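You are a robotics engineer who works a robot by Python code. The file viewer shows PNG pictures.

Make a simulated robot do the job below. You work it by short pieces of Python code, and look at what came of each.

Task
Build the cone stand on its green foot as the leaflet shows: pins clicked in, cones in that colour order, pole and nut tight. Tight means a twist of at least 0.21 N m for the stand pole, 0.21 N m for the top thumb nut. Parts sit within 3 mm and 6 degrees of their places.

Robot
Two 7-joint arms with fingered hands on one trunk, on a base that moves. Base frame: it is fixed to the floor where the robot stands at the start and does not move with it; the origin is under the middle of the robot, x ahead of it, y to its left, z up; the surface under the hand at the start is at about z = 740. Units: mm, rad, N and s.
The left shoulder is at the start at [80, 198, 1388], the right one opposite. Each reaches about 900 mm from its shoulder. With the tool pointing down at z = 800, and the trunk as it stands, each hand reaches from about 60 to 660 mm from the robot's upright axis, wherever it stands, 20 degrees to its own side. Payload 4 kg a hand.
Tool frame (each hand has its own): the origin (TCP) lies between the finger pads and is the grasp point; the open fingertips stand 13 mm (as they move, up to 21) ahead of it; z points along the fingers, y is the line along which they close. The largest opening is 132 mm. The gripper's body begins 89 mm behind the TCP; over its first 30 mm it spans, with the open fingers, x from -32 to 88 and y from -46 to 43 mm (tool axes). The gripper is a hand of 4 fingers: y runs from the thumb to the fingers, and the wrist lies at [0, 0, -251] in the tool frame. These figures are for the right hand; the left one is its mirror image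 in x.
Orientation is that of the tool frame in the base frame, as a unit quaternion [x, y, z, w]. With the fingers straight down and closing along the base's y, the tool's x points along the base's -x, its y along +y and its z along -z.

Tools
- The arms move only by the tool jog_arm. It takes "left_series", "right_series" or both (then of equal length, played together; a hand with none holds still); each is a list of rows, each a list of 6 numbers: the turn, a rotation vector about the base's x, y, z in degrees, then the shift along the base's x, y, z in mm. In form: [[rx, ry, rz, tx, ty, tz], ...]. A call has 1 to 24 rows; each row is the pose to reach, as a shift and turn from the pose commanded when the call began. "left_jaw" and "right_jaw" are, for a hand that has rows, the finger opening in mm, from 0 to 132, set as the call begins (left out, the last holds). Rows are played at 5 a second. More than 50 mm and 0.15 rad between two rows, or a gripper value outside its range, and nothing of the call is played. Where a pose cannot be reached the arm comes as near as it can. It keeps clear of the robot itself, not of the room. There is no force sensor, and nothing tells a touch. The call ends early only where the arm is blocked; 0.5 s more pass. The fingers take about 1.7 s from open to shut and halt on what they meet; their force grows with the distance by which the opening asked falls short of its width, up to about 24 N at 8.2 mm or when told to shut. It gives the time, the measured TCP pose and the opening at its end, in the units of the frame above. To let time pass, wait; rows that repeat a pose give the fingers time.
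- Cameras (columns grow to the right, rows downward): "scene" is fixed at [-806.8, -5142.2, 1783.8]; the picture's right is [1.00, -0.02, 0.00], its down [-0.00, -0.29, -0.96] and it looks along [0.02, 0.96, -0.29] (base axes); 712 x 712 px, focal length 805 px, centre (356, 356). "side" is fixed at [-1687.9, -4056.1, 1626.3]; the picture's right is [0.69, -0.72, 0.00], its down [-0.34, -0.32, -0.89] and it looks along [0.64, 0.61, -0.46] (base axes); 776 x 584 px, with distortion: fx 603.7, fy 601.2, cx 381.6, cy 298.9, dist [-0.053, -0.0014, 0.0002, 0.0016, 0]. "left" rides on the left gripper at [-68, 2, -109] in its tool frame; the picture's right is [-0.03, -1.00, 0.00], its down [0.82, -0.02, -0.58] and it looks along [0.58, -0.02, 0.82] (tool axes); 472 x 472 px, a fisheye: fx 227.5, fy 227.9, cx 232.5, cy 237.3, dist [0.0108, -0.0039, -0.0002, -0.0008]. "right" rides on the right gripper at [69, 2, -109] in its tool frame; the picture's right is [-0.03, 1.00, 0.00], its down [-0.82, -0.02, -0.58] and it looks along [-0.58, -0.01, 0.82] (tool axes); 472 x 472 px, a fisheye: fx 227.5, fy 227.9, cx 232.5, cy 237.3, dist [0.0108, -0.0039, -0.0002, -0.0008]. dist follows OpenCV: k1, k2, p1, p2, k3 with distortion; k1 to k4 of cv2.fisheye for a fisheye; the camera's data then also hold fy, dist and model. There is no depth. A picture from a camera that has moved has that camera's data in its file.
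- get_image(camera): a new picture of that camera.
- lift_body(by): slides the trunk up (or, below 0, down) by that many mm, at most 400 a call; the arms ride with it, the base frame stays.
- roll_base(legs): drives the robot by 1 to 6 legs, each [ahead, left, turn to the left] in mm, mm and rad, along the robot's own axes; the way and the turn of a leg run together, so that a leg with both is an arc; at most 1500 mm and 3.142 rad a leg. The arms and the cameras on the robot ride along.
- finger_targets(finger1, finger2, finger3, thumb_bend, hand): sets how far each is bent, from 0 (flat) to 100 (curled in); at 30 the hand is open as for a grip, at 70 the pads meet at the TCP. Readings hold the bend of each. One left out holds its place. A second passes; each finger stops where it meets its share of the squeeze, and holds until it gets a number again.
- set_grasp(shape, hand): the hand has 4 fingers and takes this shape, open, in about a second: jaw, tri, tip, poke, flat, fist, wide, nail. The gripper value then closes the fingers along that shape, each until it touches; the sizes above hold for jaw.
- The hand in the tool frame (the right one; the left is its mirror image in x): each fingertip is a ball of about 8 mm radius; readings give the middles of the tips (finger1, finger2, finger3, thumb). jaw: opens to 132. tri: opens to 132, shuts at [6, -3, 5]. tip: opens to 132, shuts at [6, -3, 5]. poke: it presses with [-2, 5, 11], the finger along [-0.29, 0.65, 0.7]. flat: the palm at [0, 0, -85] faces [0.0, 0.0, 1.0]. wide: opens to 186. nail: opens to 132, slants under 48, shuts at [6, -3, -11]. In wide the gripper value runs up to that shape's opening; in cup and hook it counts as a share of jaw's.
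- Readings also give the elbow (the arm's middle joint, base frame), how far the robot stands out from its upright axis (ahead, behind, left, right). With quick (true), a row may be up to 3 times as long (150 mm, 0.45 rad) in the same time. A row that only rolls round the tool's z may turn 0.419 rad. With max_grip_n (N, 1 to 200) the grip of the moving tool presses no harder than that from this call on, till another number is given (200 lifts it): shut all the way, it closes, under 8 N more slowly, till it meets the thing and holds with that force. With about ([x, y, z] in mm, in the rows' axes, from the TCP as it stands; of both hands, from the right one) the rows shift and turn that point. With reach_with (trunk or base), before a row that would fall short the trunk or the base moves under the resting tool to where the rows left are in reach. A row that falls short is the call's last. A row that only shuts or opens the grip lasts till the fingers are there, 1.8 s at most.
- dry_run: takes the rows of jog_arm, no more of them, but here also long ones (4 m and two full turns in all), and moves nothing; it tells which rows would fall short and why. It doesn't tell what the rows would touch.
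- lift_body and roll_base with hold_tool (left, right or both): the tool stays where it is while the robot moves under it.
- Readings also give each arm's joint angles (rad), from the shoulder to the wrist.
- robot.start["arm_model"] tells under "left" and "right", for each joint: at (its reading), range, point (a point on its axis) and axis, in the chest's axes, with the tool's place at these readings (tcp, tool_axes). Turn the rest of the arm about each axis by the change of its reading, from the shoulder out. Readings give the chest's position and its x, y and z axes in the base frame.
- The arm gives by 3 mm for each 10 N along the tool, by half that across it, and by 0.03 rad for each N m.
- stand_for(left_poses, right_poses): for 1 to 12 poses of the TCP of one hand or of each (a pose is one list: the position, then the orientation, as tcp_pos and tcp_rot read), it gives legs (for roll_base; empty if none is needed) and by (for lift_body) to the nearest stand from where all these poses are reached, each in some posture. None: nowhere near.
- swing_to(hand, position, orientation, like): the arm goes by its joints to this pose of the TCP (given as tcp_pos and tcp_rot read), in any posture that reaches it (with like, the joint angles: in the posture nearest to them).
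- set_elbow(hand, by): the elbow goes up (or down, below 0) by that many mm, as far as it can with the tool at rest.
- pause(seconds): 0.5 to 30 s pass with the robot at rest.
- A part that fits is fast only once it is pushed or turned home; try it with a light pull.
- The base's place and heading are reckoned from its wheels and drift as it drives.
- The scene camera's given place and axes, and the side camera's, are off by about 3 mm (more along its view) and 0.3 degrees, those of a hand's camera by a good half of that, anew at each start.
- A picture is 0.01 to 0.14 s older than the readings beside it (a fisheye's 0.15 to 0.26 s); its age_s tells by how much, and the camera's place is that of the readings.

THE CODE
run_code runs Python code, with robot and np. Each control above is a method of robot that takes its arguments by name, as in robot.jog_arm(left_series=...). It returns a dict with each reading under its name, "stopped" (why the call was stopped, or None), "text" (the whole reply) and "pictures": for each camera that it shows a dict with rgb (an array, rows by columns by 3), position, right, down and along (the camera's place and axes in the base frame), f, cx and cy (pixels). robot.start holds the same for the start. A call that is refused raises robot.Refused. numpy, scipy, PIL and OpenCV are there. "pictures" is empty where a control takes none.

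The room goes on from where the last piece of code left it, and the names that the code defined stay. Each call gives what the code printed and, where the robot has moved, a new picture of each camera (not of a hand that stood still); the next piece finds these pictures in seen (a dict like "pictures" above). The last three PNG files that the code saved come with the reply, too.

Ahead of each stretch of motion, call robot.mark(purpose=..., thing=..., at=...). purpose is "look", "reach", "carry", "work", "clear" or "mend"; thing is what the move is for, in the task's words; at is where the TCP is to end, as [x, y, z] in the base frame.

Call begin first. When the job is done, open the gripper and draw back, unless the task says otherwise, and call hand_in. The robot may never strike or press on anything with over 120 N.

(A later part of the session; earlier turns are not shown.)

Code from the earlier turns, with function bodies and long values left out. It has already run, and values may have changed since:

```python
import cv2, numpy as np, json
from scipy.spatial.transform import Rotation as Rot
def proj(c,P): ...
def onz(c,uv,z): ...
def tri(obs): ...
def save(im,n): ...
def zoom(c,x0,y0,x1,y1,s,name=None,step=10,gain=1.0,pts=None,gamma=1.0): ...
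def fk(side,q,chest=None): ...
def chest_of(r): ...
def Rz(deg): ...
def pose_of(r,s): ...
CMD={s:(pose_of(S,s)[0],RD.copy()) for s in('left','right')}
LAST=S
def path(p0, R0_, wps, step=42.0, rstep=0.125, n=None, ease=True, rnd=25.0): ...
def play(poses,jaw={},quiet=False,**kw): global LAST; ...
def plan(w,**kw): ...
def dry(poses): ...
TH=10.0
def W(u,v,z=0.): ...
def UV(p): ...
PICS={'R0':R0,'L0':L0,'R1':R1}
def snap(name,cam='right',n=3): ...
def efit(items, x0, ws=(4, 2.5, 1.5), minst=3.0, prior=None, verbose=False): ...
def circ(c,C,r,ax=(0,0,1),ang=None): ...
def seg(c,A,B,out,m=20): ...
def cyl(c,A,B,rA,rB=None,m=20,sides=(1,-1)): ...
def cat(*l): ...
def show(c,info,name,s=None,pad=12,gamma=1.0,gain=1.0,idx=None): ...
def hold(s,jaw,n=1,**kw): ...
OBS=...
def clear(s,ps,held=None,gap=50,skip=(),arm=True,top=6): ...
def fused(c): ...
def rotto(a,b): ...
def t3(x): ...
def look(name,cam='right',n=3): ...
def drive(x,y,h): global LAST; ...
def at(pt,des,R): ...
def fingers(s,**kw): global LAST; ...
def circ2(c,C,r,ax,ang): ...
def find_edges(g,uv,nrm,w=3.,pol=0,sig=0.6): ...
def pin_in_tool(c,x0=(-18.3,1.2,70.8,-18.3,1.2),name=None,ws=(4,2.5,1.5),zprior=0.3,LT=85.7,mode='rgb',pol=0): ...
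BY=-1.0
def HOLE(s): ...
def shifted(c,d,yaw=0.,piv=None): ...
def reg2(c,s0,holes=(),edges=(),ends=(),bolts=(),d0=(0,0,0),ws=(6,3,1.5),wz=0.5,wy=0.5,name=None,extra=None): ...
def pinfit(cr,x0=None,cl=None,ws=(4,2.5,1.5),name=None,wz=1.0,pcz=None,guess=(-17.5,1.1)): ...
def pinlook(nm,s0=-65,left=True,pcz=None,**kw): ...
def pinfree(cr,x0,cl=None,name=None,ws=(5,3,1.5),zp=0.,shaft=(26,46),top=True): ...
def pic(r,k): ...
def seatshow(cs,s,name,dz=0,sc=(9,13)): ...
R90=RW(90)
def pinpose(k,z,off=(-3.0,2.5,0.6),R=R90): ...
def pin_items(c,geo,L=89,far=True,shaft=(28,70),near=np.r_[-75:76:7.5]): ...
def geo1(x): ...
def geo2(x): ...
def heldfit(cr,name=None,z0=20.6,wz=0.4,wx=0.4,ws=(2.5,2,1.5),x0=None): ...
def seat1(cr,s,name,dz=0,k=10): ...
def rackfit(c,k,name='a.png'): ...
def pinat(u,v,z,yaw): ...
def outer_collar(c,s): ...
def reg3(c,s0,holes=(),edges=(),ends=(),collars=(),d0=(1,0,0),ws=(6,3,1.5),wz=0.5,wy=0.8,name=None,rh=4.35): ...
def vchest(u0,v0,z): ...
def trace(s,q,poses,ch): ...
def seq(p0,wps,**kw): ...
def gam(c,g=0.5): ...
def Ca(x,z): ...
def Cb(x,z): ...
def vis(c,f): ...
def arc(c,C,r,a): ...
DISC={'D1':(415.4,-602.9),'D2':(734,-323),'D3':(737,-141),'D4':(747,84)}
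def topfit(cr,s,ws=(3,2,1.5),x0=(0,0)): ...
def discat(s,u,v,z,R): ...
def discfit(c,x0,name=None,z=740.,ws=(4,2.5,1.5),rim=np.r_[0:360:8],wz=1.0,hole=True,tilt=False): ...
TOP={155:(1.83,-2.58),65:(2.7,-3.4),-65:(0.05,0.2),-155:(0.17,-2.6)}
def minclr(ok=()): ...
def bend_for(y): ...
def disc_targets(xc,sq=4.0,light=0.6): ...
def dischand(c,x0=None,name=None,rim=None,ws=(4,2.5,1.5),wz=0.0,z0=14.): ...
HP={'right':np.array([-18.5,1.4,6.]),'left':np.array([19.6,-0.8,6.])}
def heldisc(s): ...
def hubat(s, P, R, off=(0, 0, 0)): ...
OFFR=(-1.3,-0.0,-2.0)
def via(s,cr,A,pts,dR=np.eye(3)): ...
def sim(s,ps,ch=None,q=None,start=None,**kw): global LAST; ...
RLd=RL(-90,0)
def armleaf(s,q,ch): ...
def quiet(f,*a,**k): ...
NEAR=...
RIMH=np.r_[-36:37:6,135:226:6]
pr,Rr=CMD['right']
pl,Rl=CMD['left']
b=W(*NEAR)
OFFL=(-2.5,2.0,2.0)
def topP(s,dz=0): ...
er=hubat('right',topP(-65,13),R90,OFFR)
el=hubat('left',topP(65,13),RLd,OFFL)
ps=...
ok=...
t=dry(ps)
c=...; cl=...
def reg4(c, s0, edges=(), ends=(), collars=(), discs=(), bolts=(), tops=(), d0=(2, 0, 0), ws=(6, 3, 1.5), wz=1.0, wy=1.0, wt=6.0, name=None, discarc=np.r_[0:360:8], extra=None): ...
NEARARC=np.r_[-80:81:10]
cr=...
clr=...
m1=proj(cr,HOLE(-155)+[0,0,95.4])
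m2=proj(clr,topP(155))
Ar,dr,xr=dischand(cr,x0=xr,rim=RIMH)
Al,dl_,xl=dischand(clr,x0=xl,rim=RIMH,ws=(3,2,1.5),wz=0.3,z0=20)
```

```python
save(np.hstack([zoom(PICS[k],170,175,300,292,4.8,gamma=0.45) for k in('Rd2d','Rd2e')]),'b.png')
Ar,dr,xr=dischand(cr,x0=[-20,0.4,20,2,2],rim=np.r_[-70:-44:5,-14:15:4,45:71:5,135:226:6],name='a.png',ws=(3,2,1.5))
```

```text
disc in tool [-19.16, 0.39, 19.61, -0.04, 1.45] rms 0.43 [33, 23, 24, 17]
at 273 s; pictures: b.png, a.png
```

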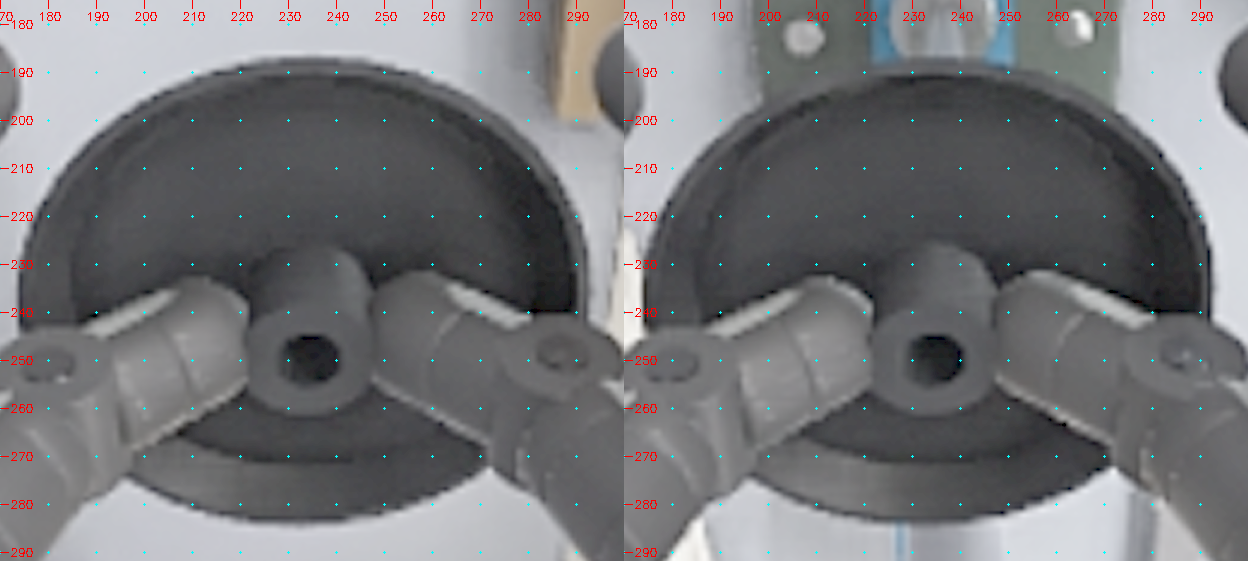

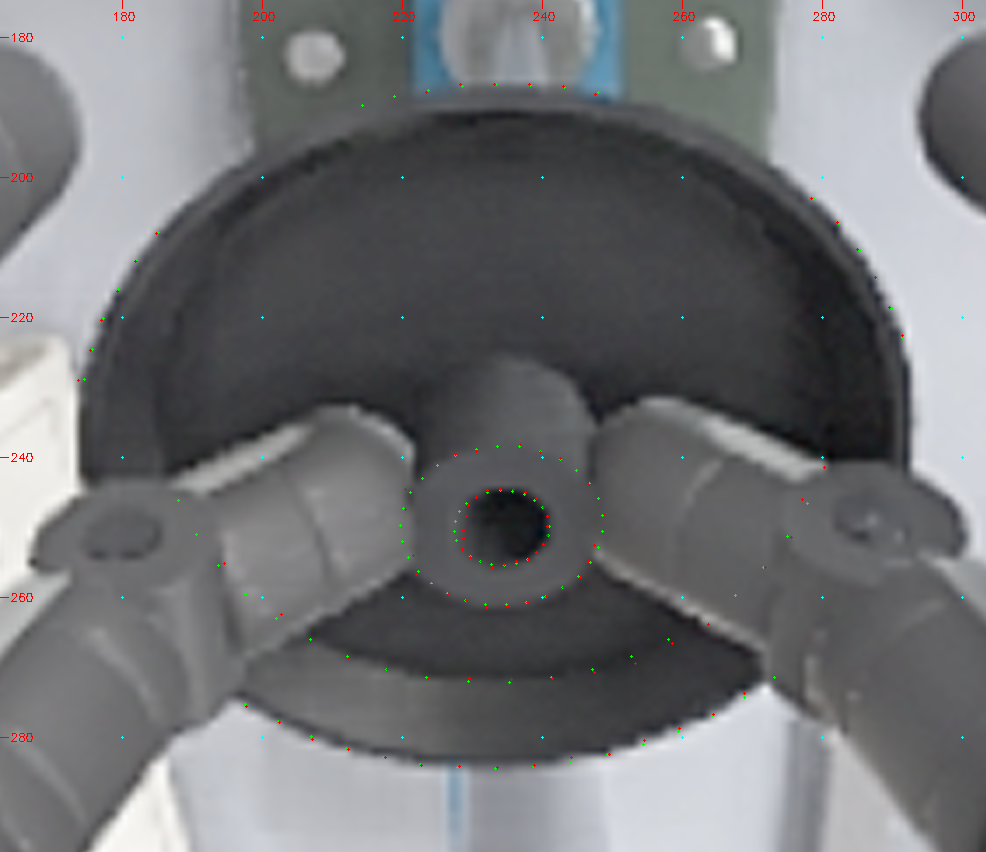

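```python
RIM2=np.r_[-70:-44:5,-14:15:4,45:71:5,135:226:6]
Al,dl_,xl=dischand(clr,x0=xl,rim=RIM2,ws=(3,2,1.5),wz=0.3,z0=20)
def frac(dR,k): return Rot.from_rotvec(k*Rot.from_matrix(dR).as_rotvec()).as_matrix()
print('right',np.round(UV(Ar-topP(-65)),2),np.round(np.degrees(UV(dr)[:2]),2),'left',np.round(UV(Al-topP(65)),2),np.round(np.degrees(UV(dl_)[:2]),2))
zs=(8,3.5,-1.5,-6)
ps={'right':via('right',cr,Ar,[topP(-65,z) for z in zs],frac(rotto(dr,[0,0,1]),0.9)),'left':via('left',clr,Al,[topP(65,z) for z in zs],frac(rotto(dl_,[0,0,1]),0.9))}
r=play(ps); c=look('Rd2f'); cl=fused(snap('Ld3f','left'))
RR=dict(edges=((-108,-80,1),(-108,-80,-1)),discs=(-155,),bolts=((1,-1),(-1,-1)))
RLf=dict(edges=((82,175,1),(82,175,-1)),ends=(1,),collars=((155,np.r_[0:360:15],7),),bolts=((1,1),(-1,1)))
cr=reg4(c,-65,edges=RR['edges'],discs=(-155,),d0=(1.2,-0.2,0.3)); clr=reg4(cl,65,**dict(RLf,bolts=()),d0=(1.8,-1,1))
Ar,dr,xr=dischand(cr,x0=xr,rim=RIM2,ws=(3,2,1.5),name='a.png'); Al,dl_,xl=dischand(clr,x0=xl,rim=RIM2,ws=(3,2,1.5),wz=0.3,z0=20,name='b.png')
print('right',np.round(UV(Ar-topP(-65)),2),np.round(np.degrees(UV(dr)[:2]),2),'left',np.round(UV(Al-topP(65)),2),np.round(np.degrees(UV(dl_)[:2]),2))
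print('zerr',c['tp'][2]-CMD['right'][0][2],cl['tp'][2]-CMD['left'][0][2])
```

```text
disc in tool [20.13, -0.27, 20.13, 0.46, 1.15] rms 0.43 [33, 24, 24, 16]
right [ 3.58  0.27 13.61] [-1.49  0.2 ] left [ 2.08 -0.14 10.98] [-1.37 -0.48]
t 274.5 stopped None {}
right p [ 395.4 -322.8  892.8] err [ 4.  -0.1  2.3] rot err deg [-0.07  0.1  -0.18] gap 67.5 q [-0.506, -0.703, 0.71, 1.735, 2.381, 2.199, -0.269] elbow [162.3, -515.8, 1127.4]
left p [ 371.4 -159.5  893.6] err [ 6.1 -1.9 -3.5] rot err deg [ 0.23 -0.2  -0.02] gap 66.3 q [-0.501, -0.55, 0.454, 1.902, 2.318, 2.293, -0.328] elbow [87.7, -59.4, 1109.3]
chest [106.3, -288.9, 1423.1] base [110.4, -288.0, 0.17]
reg right [-0.18, 0.3, 0.13, 0.6, 0.04, 0.03] rms 0.16 [18, 41]
reg left [1.18, -0.88, 0.49, 0.25, 0.0, -0.22] rms 0.27 [72, 24]
disc in tool [-19.21, 0.38, 19.67, -0.05, 1.5] rms 0.38 [34, 25, 24, 15]
disc in tool [20.1, -0.31, 20.13, 0.51, 1.15] rms 0.48 [34, 26, 23, 17]
right [ 0.22  0.14 -6.4 ] [-0.06 -0.18] left [-0.62 -0.36 -5.72] [-0.3  -0.17]
zerr 2.4408778176193664 -2.5742900275271268
at 275 s; pictures: scene, right, left, side, a.png, b.png
```

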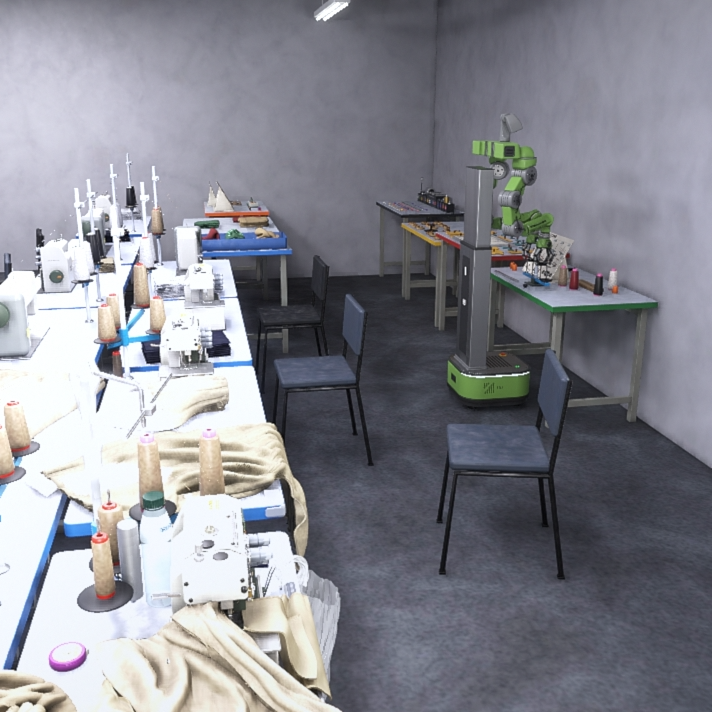

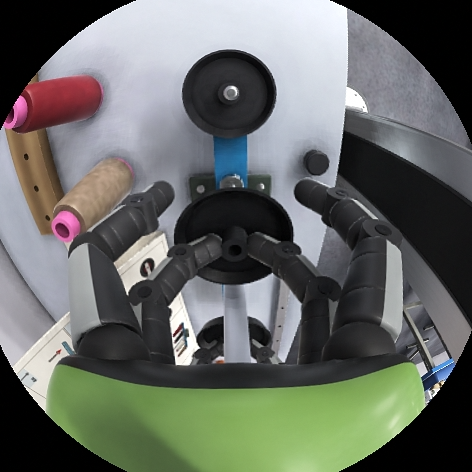

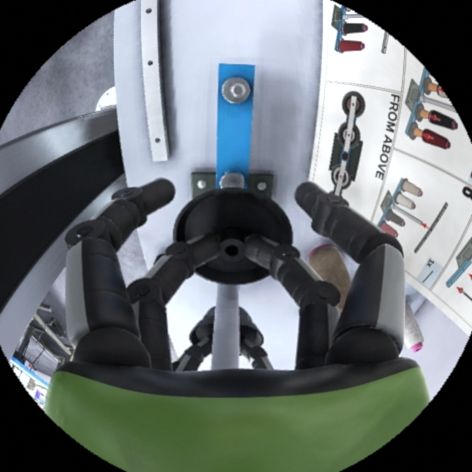

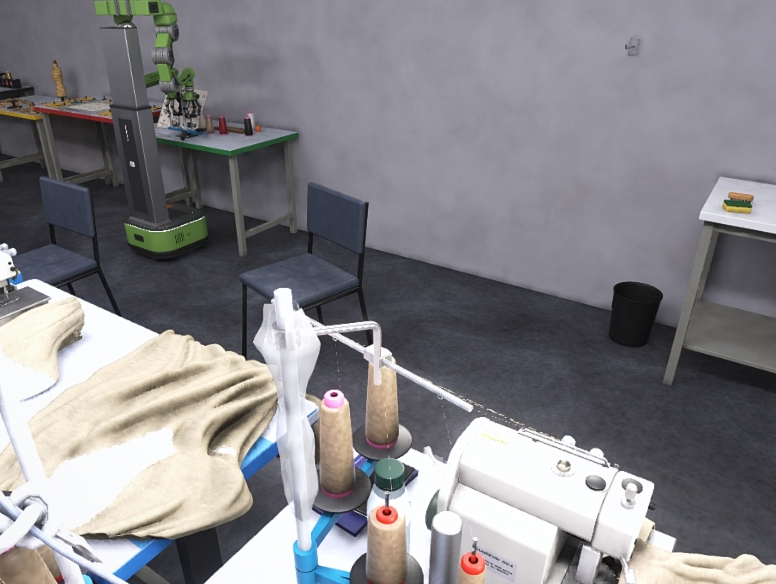

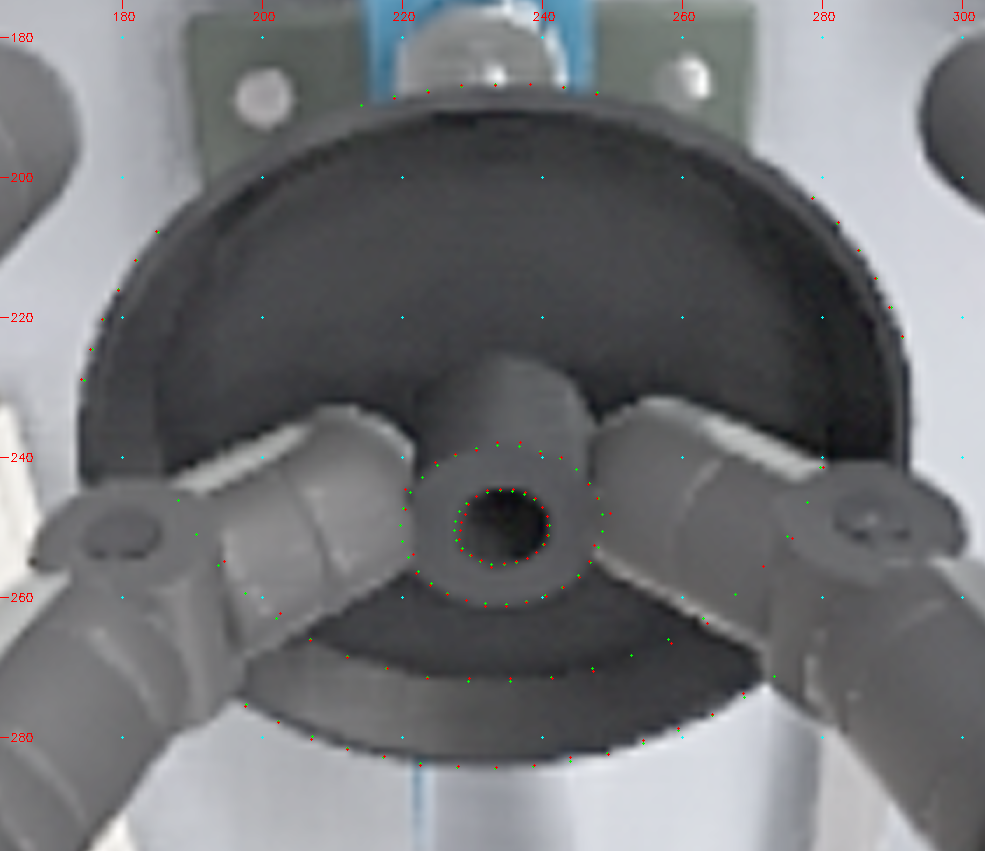

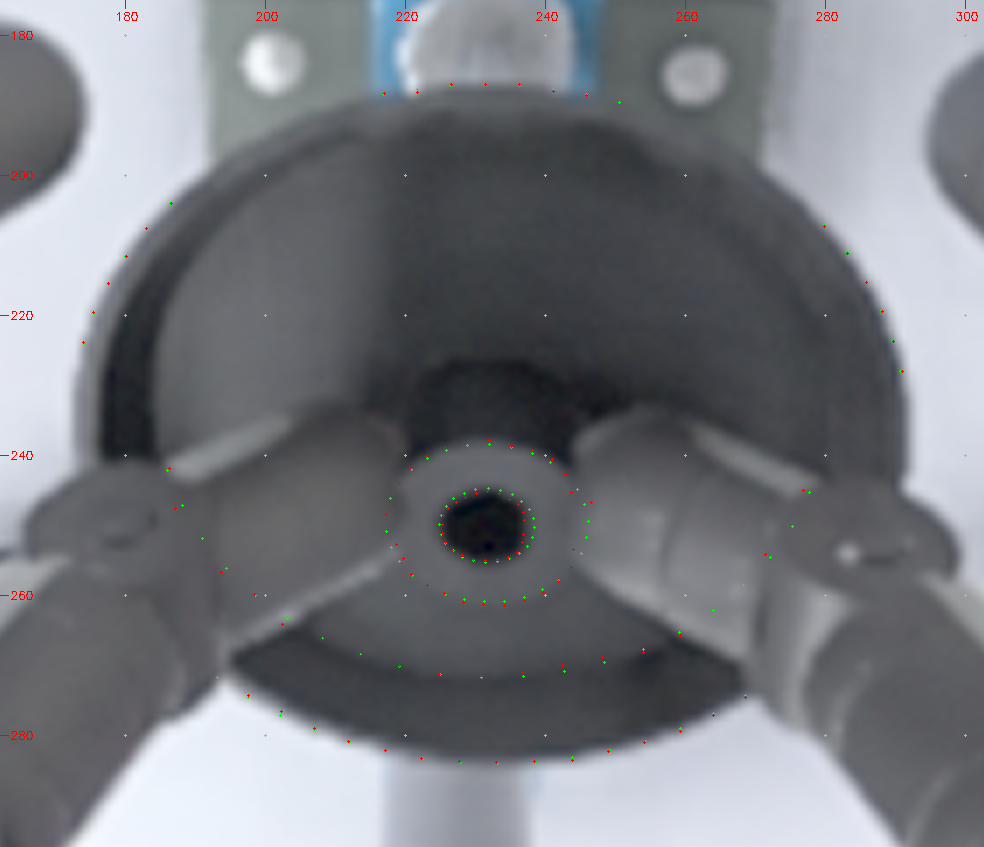

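```python
def down_pts(s,A,zend,k0=0.45):
    H=HOLE(s); lat=(A-H)*[1,1,0]; z0=A[2]-H[2]
    return [H+k0*lat+[0,0,z0-8],H+[0,0,z0-24],H+[0,0,(z0-24+zend+19)/2],H+[0,0,zend+19],H+[0,0,zend+7],H+[0,0,zend]]
ps={'right':via('right',cr,Ar,down_pts(-65,Ar,5.0)),'left':via('left',clr,Al,down_pts(65,Al,4.5))}
ok=True
for s in ps:
    q,g=sim(s,ps[s],gap=66,skip=('p65','p-65')); ok&=g>3 and minclr()>7
if ok:
    r=play(ps); c=look('Rd2g'); cl=fused(snap('Ld3g','left'))
    cr=reg4(c,-65,discs=(-155,),d0=(0.5,0.2,0.2),wy=3); clr=reg4(cl,65,edges=((125,175,1),(125,175,-1)),ends=(1,),collars=((155,np.r_[0:360:15],7),),d0=(1.5,-1,0.8))
    RIM3=np.r_[-70:71:5,135:170:6,195:226:6]
    Ar,dr,xr=dischand(cr,x0=xr,rim=RIM3,ws=(3,2,1.5),name='a.png'); Al,dl_,xl=dischand(clr,x0=xl,rim=RIM3,ws=(3,2,1.5),wz=0.3,z0=20,name='b.png')
    print('right',np.round(UV(Ar-HOLE(-65)),2),np.round(np.degrees(UV(dr)[:2]),2),'left',np.round(UV(Al-HOLE(65)),2),np.round(np.degrees(UV(dl_)[:2]),2))
    print('zerr',c['tp'][2]-CMD['right'][0][2],cl['tp'][2]-CMD['left'][0][2])
```

```text
right body gap [75, 74, 74, 74, 74, 74]
rows 6 clear: [('hand/disc-155', 18, 5), ('hand/pole', 21, 5), ('hand/p-155', 21, 5), ('arm/pole', 33, 5), ('hand/footblock', 38, 5), ('hand/nut', 45, 5)]
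qmin [-0.51 -0.69  0.5   1.59  2.41  1.85 -0.24  0.  ] qmax [-0.51 -0.58  0.68  1.73  2.57  2.15 -0.08  0.01] end [-0.51 -0.58  0.5   1.59  2.57  1.85 -0.08  0.  ]
left body gap [73, 72, 72, 72, 72, 72]
rows 6 clear: [('hand/pole', 25, 0), ('hand/p155', 26, 5), ('arm/pole', 42, 5), ('hand/footblock', 43, 5), ('hand/table', 58, 5), ('hand/leaf', 76, 5)]
qmin [-0.49 -0.56  0.27  1.76  2.34  1.92 -0.32  0.  ] qmax [-0.48 -0.47  0.44  1.91  2.54  2.27 -0.13  0.01] end [-0.48 -0.47  0.27  1.76  2.54  1.92 -0.13  0.  ]
t 276.7 stopped None {}
right p [ 395.5 -323.2  810.7] err [ 4.3 -0.2  4.2] rot err deg [ 0.19 -0.12 -0.19] gap 67.5 q [-0.503, -0.576, 0.501, 1.597, 2.562, 1.869, -0.093] elbow [164.2, -511.9, 1110.5]
left p [ 369.4 -156.3  809.5] err [ 6.8 -2.1 -2.4] rot err deg [-0.09 -0.22  0.07] gap 66.3 q [-0.49, -0.454, 0.26, 1.756, 2.539, 1.913, -0.124] elbow [85.3, -56.9, 1099.9]
chest [103.8, -288.7, 1422.1] base [110.4, -288.0, 0.17]
reg right [0.63, -0.3, 0.36, 0.15, 0.02, 0.02] rms 0.12 [41]
reg left [1.4, -1.81, 0.82, 0.32, 0.0, 0.01] rms 0.21 [35, 15]
disc in tool [-19.2, 0.47, 18.96, 0.07, 0.21] rms 0.49 [29, 22, 11, 8]
disc in tool [19.46, -0.93, 19.11, 1.39, -0.95] rms 0.59 [29, 21, 13, 14]
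right [-0.86  0.21  7.41] [ 1.14 -0.35] left [ 0.5  -0.04  7.68] [ 1.96 -0.72]
zerr 4.3759240299557405 -0.1871110874498072
at 277 s; pictures: scene, right, left, side, a.png, b.png
```

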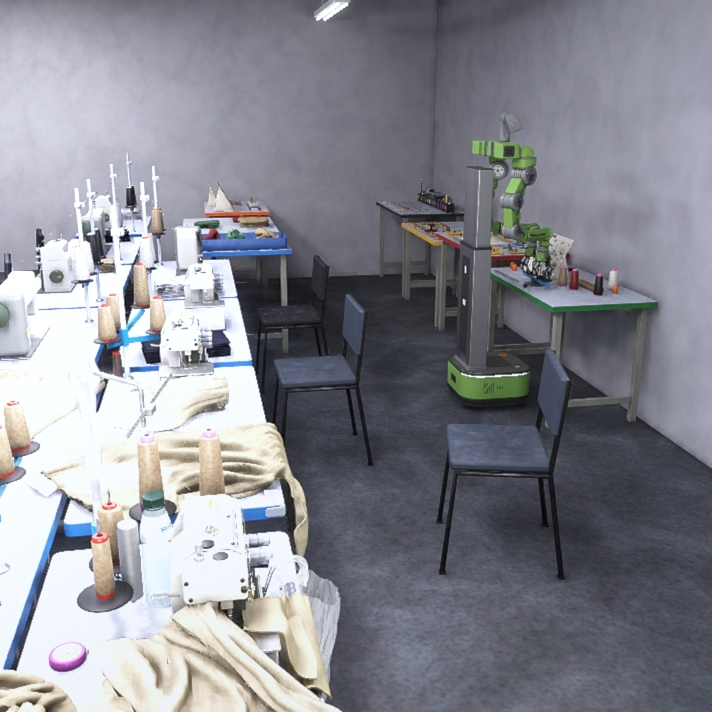

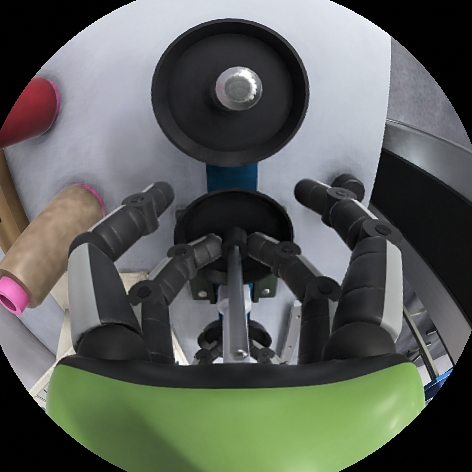

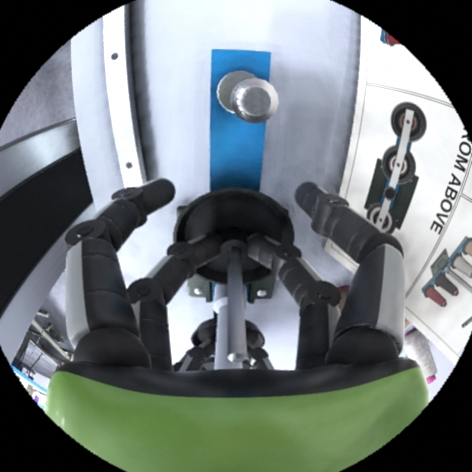

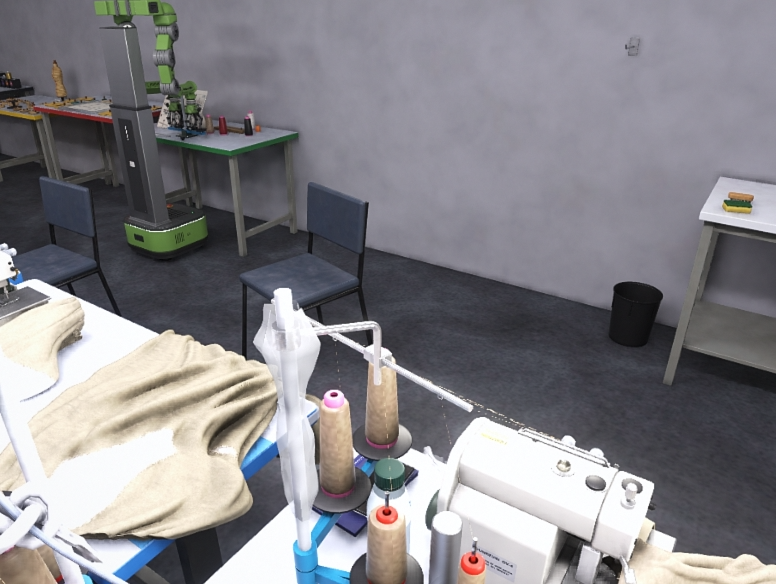

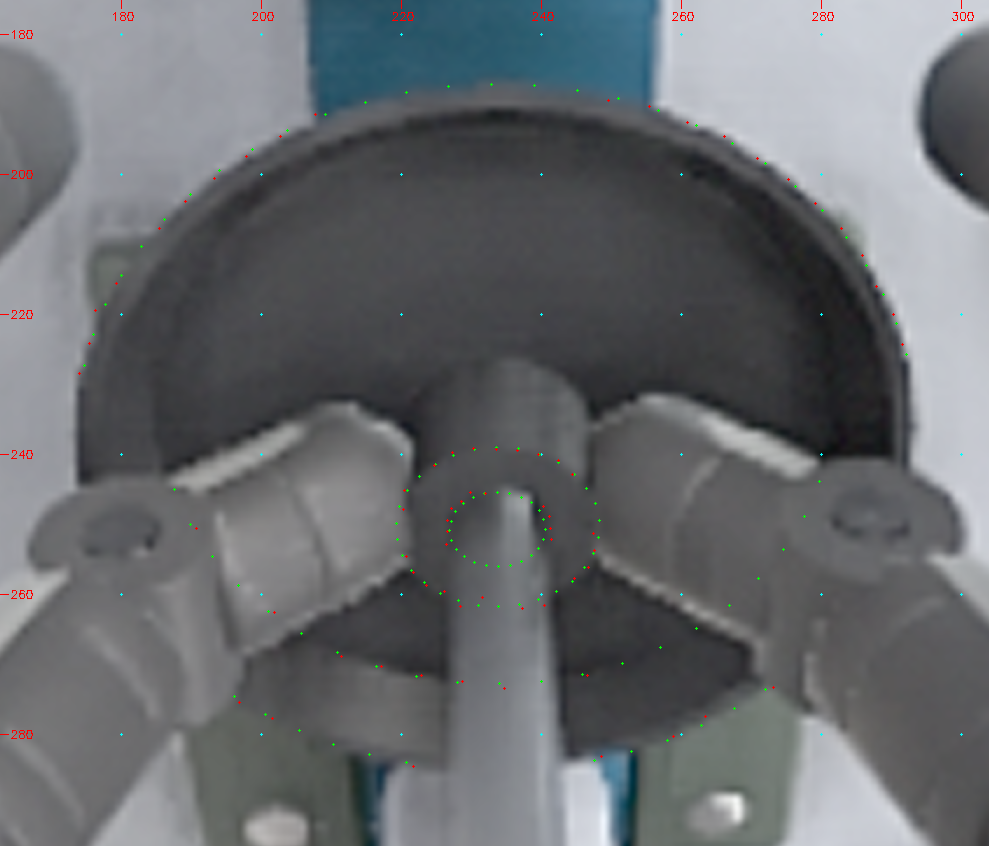

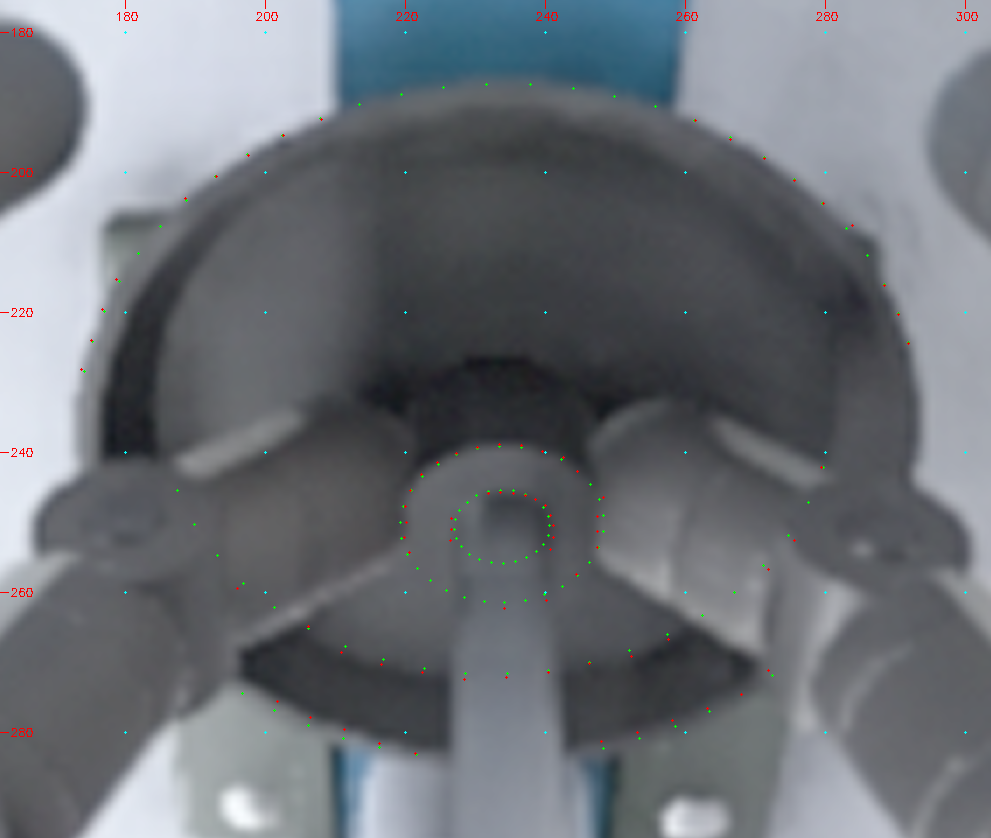

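```python
HOLD={'hR':(704,-617),'hL1':(377,158),'hL2':(384,228),'hL3':(744,220)}
def views(P,dmax=450,need=None):
    L=[]
    for k in PICS:
        try: q=fused(PICS[k])
        except Exception as e: continue
        m=proj(q,P); dist=np.linalg.norm(q['position']-P)
        if np.hypot(m[0]-235,m[1]-237)<222 and m[1]<362 and dist<dmax:
            px=q['rgb'][int(m[1]),int(m[0])].astype(int)
            if need is None or need(px): L.append((k,tuple(np.round(m).astype(int).tolist()),round(dist),round(np.degrees(np.arcsin((q['position'][2]-P[2])/dist)))))
    return L
org=lambda px:px[0]>px[2]+70 and px[0]>px[1]+40
for nm in HOLD: print(nm,views(W(*HOLD[nm],758),600,org))
```

```text
hR [('R3', (187, 260), 449, 47), ('R13', (174, 94), 411, 76), ('R14', (170, 109), 338, 75), ('R16', (168, 110), 338, 74), ('R35', (144, 67), 254, 68), ('R39', (143, 66), 254, 68), ('R40', (120, 55), 215, 62), ('R41', (137, 61), 244, 66), ('Rp4_0', (266, 328), 541, 32)]
hL1 [('L2', (264, 268), 485, 46), ('L3', (226, 143), 358, 78), ('R12', (218, 362), 513, 25), ('Rp2d', (216, 356), 434, 25)]
hL2 [('L2', (266, 241), 440, 53), ('L3', (231, 98), 351, 89)]
hL3 [('L2', (415, 224), 587, 37), ('L3', (423, 138), 501, 44)]
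at 277 s; pictures: none, as the robot has not moved
```

```python
ims=[]
for k,nm,hw in(('R40','hR',32),('R35','hR',28),('Rp4_0','hR',16),('Lp2d','hL1',26),('L3','hL1',20),('L3','hL2',20)):
    q=fused(PICS[k]); m=proj(q,W(*HOLD[nm],760)); ims.append(zoom(q,m[0]-hw,m[1]-hw,m[0]+hw,m[1]+hw,210/hw,step=10)[:418,:418])
save(np.vstack([np.hstack(ims[:3]),np.hstack(ims[3:])]),'a.png')
q=fused(PICS['Lp4_0']); save(np.hstack([zoom(q,270,40,355,190,7,step=0),zoom(fused(PICS['Rp3h']),280,75,365,225,7,step=0)]),'b.png')
```

```text
at 277 s; pictures: a.png, b.png
```

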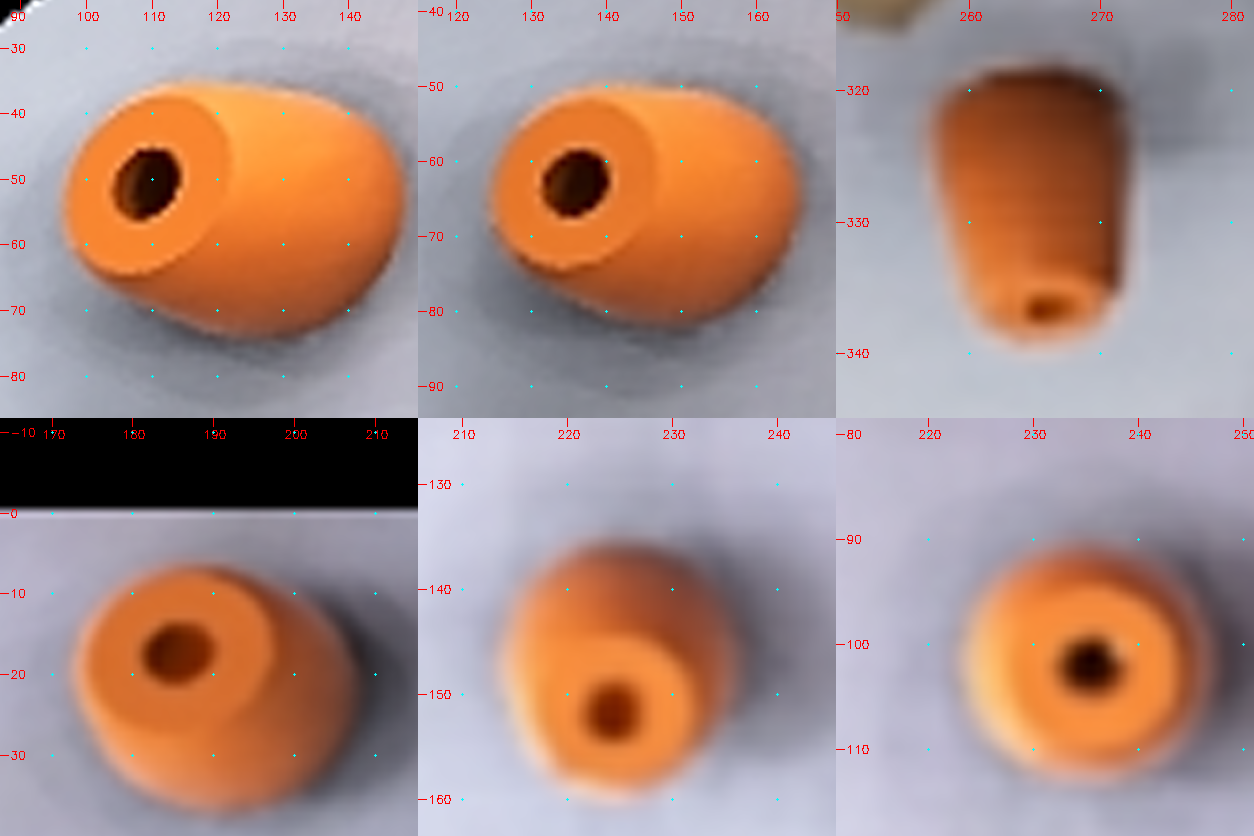

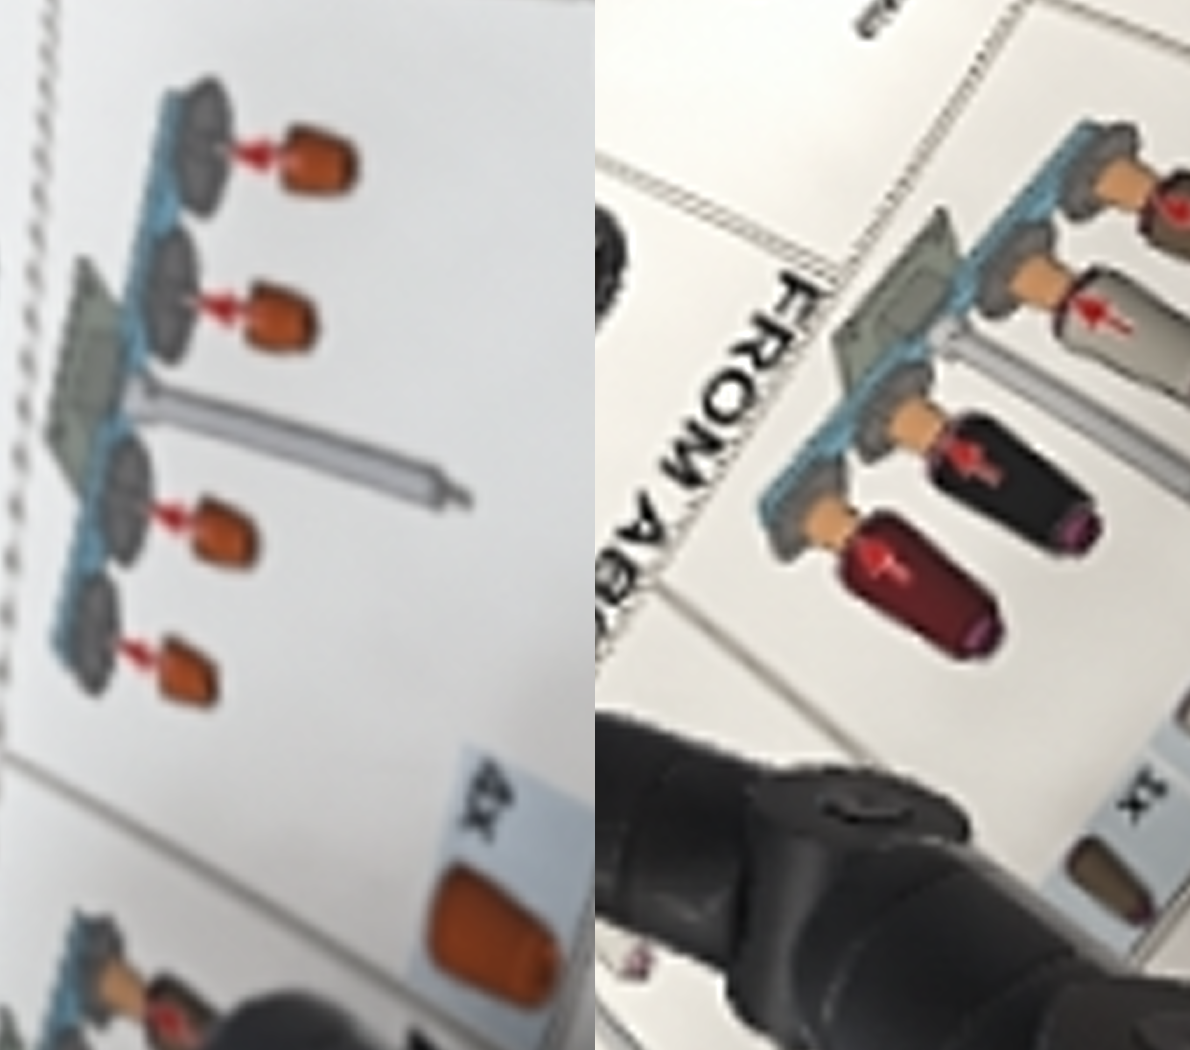

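```python
qs=[fused(PICS[k]) for k in('R40','R35','Rp4_0')]
P,e=tri(list(zip(qs,[(109.2,50.6),(135.8,63.0),(266.0,336.6)]))); print(np.round(UV(P),2),e)
P2,e=tri(list(zip(qs[:2],[(109.2,50.6),(135.8,63.0)]))); print(np.round(UV(P2),2),e)
def lathe_sil(c,A,d,prof,sides=(1,-1),m=4):
    return cat(*[cyl(c,A+h0*d,A+h1*d,r0,r1,m=m,sides=sides) for (h0,r0),(h1,r1) in zip(prof[:-1],prof[1:])])
# brute force: carve the profile from orange masks
from scipy.ndimage import map_coordinates as mc
def orange(c): g=c['rgb'].astype(np.float32); return (g[...,0]-g[...,2])/(g.sum(2)+30)
ht=UV(P)[2]-740; out=[]
for q,m in zip(qs,[(109.2,50.6),(135.8,63.0),(266.0,336.6)]):
    C=onz(q,np.array(m),UV(P)[2]); o=orange(q); row=[]
    for h in np.arange(0,ht+1,3.):
        rr=np.arange(8,22,0.1); a=np.radians(np.arange(0,360,5)); best=[]
        X=C+np.stack([rr[:,None]*np.cos(a),rr[:,None]*np.sin(a),np.full((len(rr),len(a)),h-ht)],-1); uv=proj(q,X.reshape(-1,3))
        val=mc(o,[uv[:,1],uv[:,0]],order=1).reshape(len(rr),len(a)); inside=(np.sort(val,1)[:,2]>0.12)
        row.append(round(float(rr[np.argmin(inside)]),1))
    print(row)
print(np.arange(0,ht+1,3.))
```

```text
[ 702.98 -618.18  779.81] [array([-0.66, -0.42]), array([0.5 , 0.28]), array([ 0.02, -0.05])]
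[ 707.02 -620.3   770.95] [array([ 0.05, -0.08]), array([-0.04,  0.07])]
[17.2, 17.4, 17.4, 17.3, 17.0, 16.6, 16.2, 15.8, 15.4, 14.9, 14.5, 14.0, 13.3, 11.9]
[17.2, 17.3, 17.2, 17.0, 16.9, 16.5, 16.3, 15.8, 15.4, 15.0, 14.5, 14.0, 13.3, 12.1]
[16.2, 16.9, 17.0, 17.0, 16.7, 16.2, 15.8, 15.4, 15.0, 14.7, 14.3, 13.9, 13.1, 11.2]
[ 0.  3.  6.  9. 12. 15. 18. 21. 24. 27. 30. 33. 36. 39.]
at 277 s; pictures: none, as the robot has not moved
```

```python
HOLD['hR']=(703.0,-618.2); DISC['D4']=(746,77)
OBS['disc-65']=(333.4,-367,790,804,39); OBS['disc65']=(336,-238,790,804,39); OBS.pop('hR',None)
GH=11.0   # grip height on a holder
def holdat(s,P,R,off=(0,0,0)):
    p,R=at(np.array([HP[s][0],HP[s][1],5+GH]),P,R); return p+W(*off),R
ch0=chest_of(LAST); print(np.round(UV(ch0[0]),1))
pr,Rr=CMD['right']; pl,Rl=CMD['left']
def tripB(du,dv):
    wr=[(pr+[0,0,104],Rr),(W(430,-420,918),R90),(W(700-du,-630-dv,915),R90)]
    wl=[(pl+[0,0,104],Rl),(W(420,-170,955),RLd),(W(495,-90,1042),RLd),(W(742-du,97-dv,1052),RLd)]
    return plan({'right':wr,'left':wl},step=41,rnd=25)
for u0,v0 in((200,-270),(192,-240),(186,-220),(180,-200),(196,-240)):
    du,dv=np.array([u0,v0])-UV(ch0[0])[:2]; chF=(ch0[0]+W(du,dv,0),ch0[1]); out=[]; ps=tripB(du,dv)
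    for s,tgt in(('right',holdat('right',W(*HOLD['hR'],740),R90)),('left',hubat('left',W(*DISC['D4'],740),RLd))):
        q,g=quiet(sim,s,ps[s],gap=66,skip=('disc65','disc-65')); m1=minclr()
        e=ps[s][-1]; st=(e[0]+W(du,dv,0),e[1])
        p2=path(*st,[(tgt[0]+[0,0,90],tgt[1]),tgt],step=41); q,g2=quiet(sim,s,p2,chF,q,st,gap=66)
        t=fk(s,q,chF)[0]; out.append((s,g,round(m1),g2,np.round(q[1:4],2).tolist(),round(float(np.linalg.norm(t-tgt[0])),1),round(CLR['arm/leaf'])))
    print(u0,v0,out)
```

```text
[  51.8 -302.1 1422. ]
200 -270 [('right', 26, 18, 119, [0.39, 0.19, 0.63], 0.0, 230), ('left', 19, 22, 140, [0.76, -0.1, 0.4], 0.1, 36)]
192 -240 [('right', 27, 18, 134, [0.54, 0.09, 0.52], 0.0, 224), ('left', 20, 22, 138, [0.72, -0.07, 0.43], 0.1, 34)]
186 -220 [('right', 25, 18, 145, [0.73, -0.07, 0.39], 0.1, 222), ('left', 20, 22, 138, [0.74, -0.08, 0.42], 0.1, 34)]
180 -200 [('right', 26, 18, 157, [0.88, -0.21, 0.33], 6.4, 220), ('left', 20, 22, 139, [0.77, -0.11, 0.4], 0.2, 34)]
196 -240 [('right', 27, 18, 131, [0.51, 0.11, 0.54], 0.0, 222), ('left', 20, 22, 135, [0.66, -0.02, 0.47], 0.1, 31)]
at 277 s; pictures: none, as the robot has not moved
```

```python
pr,Rr=CMD['right']; pl,Rl=CMD['left']
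cu=UV(np.array(LAST['chest position'])); print(cu)
ps=tripB(192-cu[0],-240-cu[1])
for s in ps:
    print(s,len(ps[s])); print(np.round([UV(p) for p,R in ps[s]]).tolist())
    sim(s,ps[s],gap=46 if s=='right' else 66,skip=('disc-65','disc65','p65','p-65'))
print(dry(ps))
```

```text
[  51.83010318 -302.08962313 1422.        ]
right 14
[[329.0, -386.0, 828.0], [329.0, -386.0, 866.0], [334.0, -388.0, 904.0], [368.0, -399.0, 913.0], [405.0, -412.0, 916.0], [436.0, -434.0, 918.0], [453.0, -468.0, 917.0], [469.0, -503.0, 917.0], [486.0, -537.0, 917.0], [503.0, -572.0, 916.0], [519.0, -607.0, 916.0], [536.0, -642.0, 916.0], [552.0, -676.0, 915.0], [560.0, -692.0, 915.0]]
right body gap [73, 73, 72, 62, 52, 40, 27, 28, 43, 59, 77, 97, 118, 128]
rows 14 clear: [('hand/disc-155', 13, 0), ('hand/pole', 22, 0), ('hand/p-155', 28, 0), ('hand/black', 35, 11), ('hand/red', 36, 8), ('hand/footblock', 38, 0)]
qmin [-0.5  -0.72  0.54  0.91  2.3   1.94 -1.14  0.01] qmax [ 0.42  0.12  0.85  1.73  2.53  2.3  -0.13  0.02] end [ 0.42  0.12  0.66  0.91  2.42  2.1  -1.14  0.01]
left 14
[[330.0, -215.0, 833.0], [330.0, -215.0, 872.0], [335.0, -213.0, 911.0], [364.0, -198.0, 931.0], [397.0, -182.0, 945.0], [426.0, -163.0, 963.0], [447.0, -141.0, 987.0], [468.0, -119.0, 1011.0], [490.0, -96.0, 1034.0], [514.0, -67.0, 1044.0], [540.0, -38.0, 1046.0], [565.0, -8.0, 1049.0], [590.0, 22.0, 1051.0], [602.0, 35.0, 1052.0]]
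left body gap [72, 72, 70, 59, 48, 37, 27, 20, 23, 43, 68, 96, 124, 137]
rows 14 clear: [('hand/leaf', 25, 10), ('hand/pole', 29, 1), ('hand/p155', 33, 0), ('hand/footblock', 47, 0), ('arm/pole', 51, 0), ('hand/table', 65, 0)]
qmin [-0.48 -0.59  0.31  0.85  1.91  2.02 -1.36  0.01] qmax [ 0.29  0.18  1.25  1.91  2.49  2.79 -0.19  0.03] end [ 0.29  0.18  0.94  0.85  2.07  2.6  -1.35  0.01]
every row is in reach
left fingertips at the last pose, as now bent (base frame): [[549.0, 147.0, 1044.0], [582.0, 117.0, 1043.0], [611.0, 122.0, 1043.0], [630.0, 162.0, 1044.0]]
right fingertips at the last pose, as now bent (base frame): [[639.0, -609.0, 911.0], [661.0, -569.0, 911.0], [688.0, -564.0, 911.0], [720.0, -596.0, 911.0]]
at 277 s; pictures: scene, side
```

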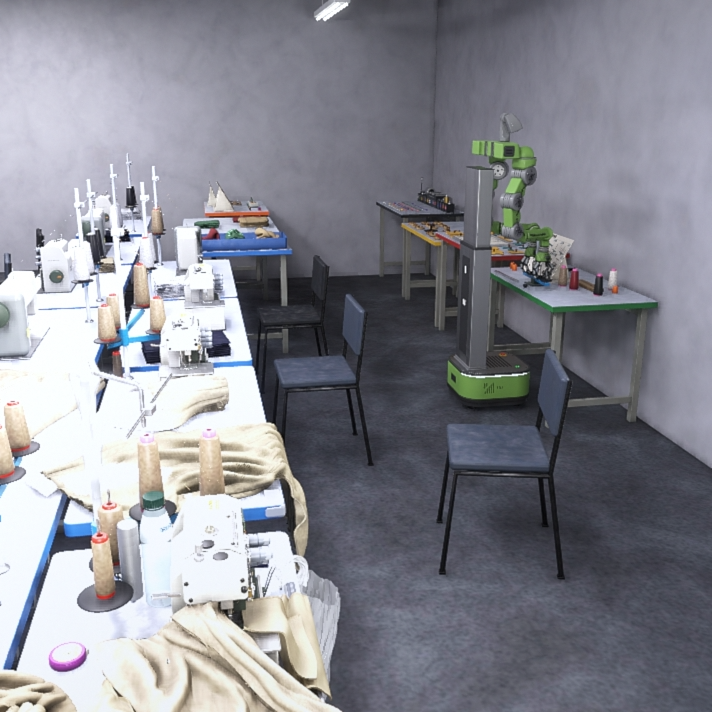

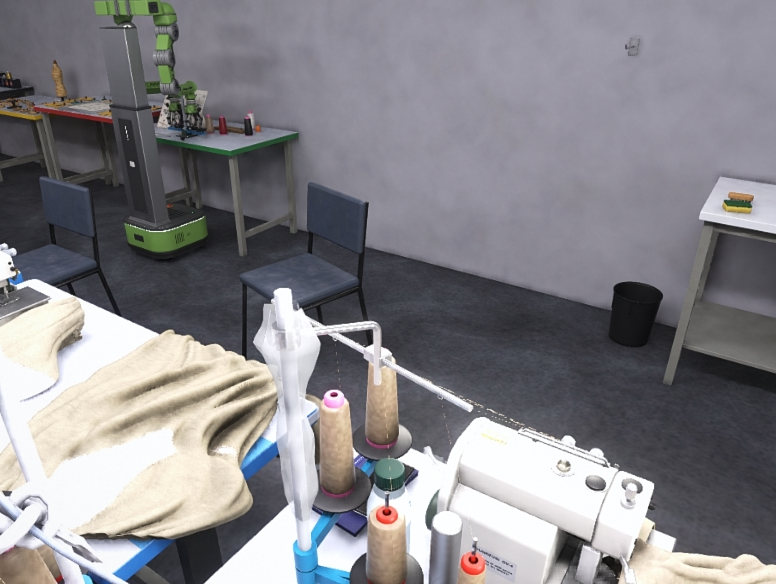

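```python
robot.mark(purpose='clear',thing='black discs on the inner pins',at=(pr+[0,0,104]).tolist())
fingers('left',finger2=61,finger3=61)
hold('right',50)
print(np.round(UV(pose_of(LAST,'left')[0]),1),np.round(UV(pose_of(LAST,'right')[0]),1))
a=fused(snap('rel_R','right',2)); b=fused(snap('rel_L','left',2))
save(np.hstack([zoom(a,0,0,472,472,1.5,step=0,gamma=0.7),zoom(b,0,0,472,472,1.5,step=0,gamma=0.7)]),'a.png')
```

```text
t 278.5 tips [[-18.1, 40.8, 5.2], [18.6, 23.7, 7.9], [18.1, -19.8, 6.6], [-17.5, -41.6, 5.1]] [50.0, 60.0, 61.0, 50.0] None
t 279.2 stopped None {}
right p [ 395.7 -323.2  810.5] err [ 4.5 -0.2  4. ] rot err deg [ 0.19 -0.12 -0.19] gap 48.4 q [-0.503, -0.578, 0.501, 1.599, 2.562, 1.869, -0.093] elbow [163.7, -510.6, 1112.6]
chest [105.3, -289.7, 1422.4] base [110.4, -288.0, 0.17]
tips [[18.0, 40.8, 4.8], [-18.6, 15.2, 5.2], [-17.8, -16.6, 4.5], [18.5, -41.1, 5.4]] bend [50.0, 66.0, 65.0, 50.0]
[ 335.7 -217.7  809.4] [ 333.6 -387.   810.5]
at 279 s; pictures: scene, right, side, a.png
```

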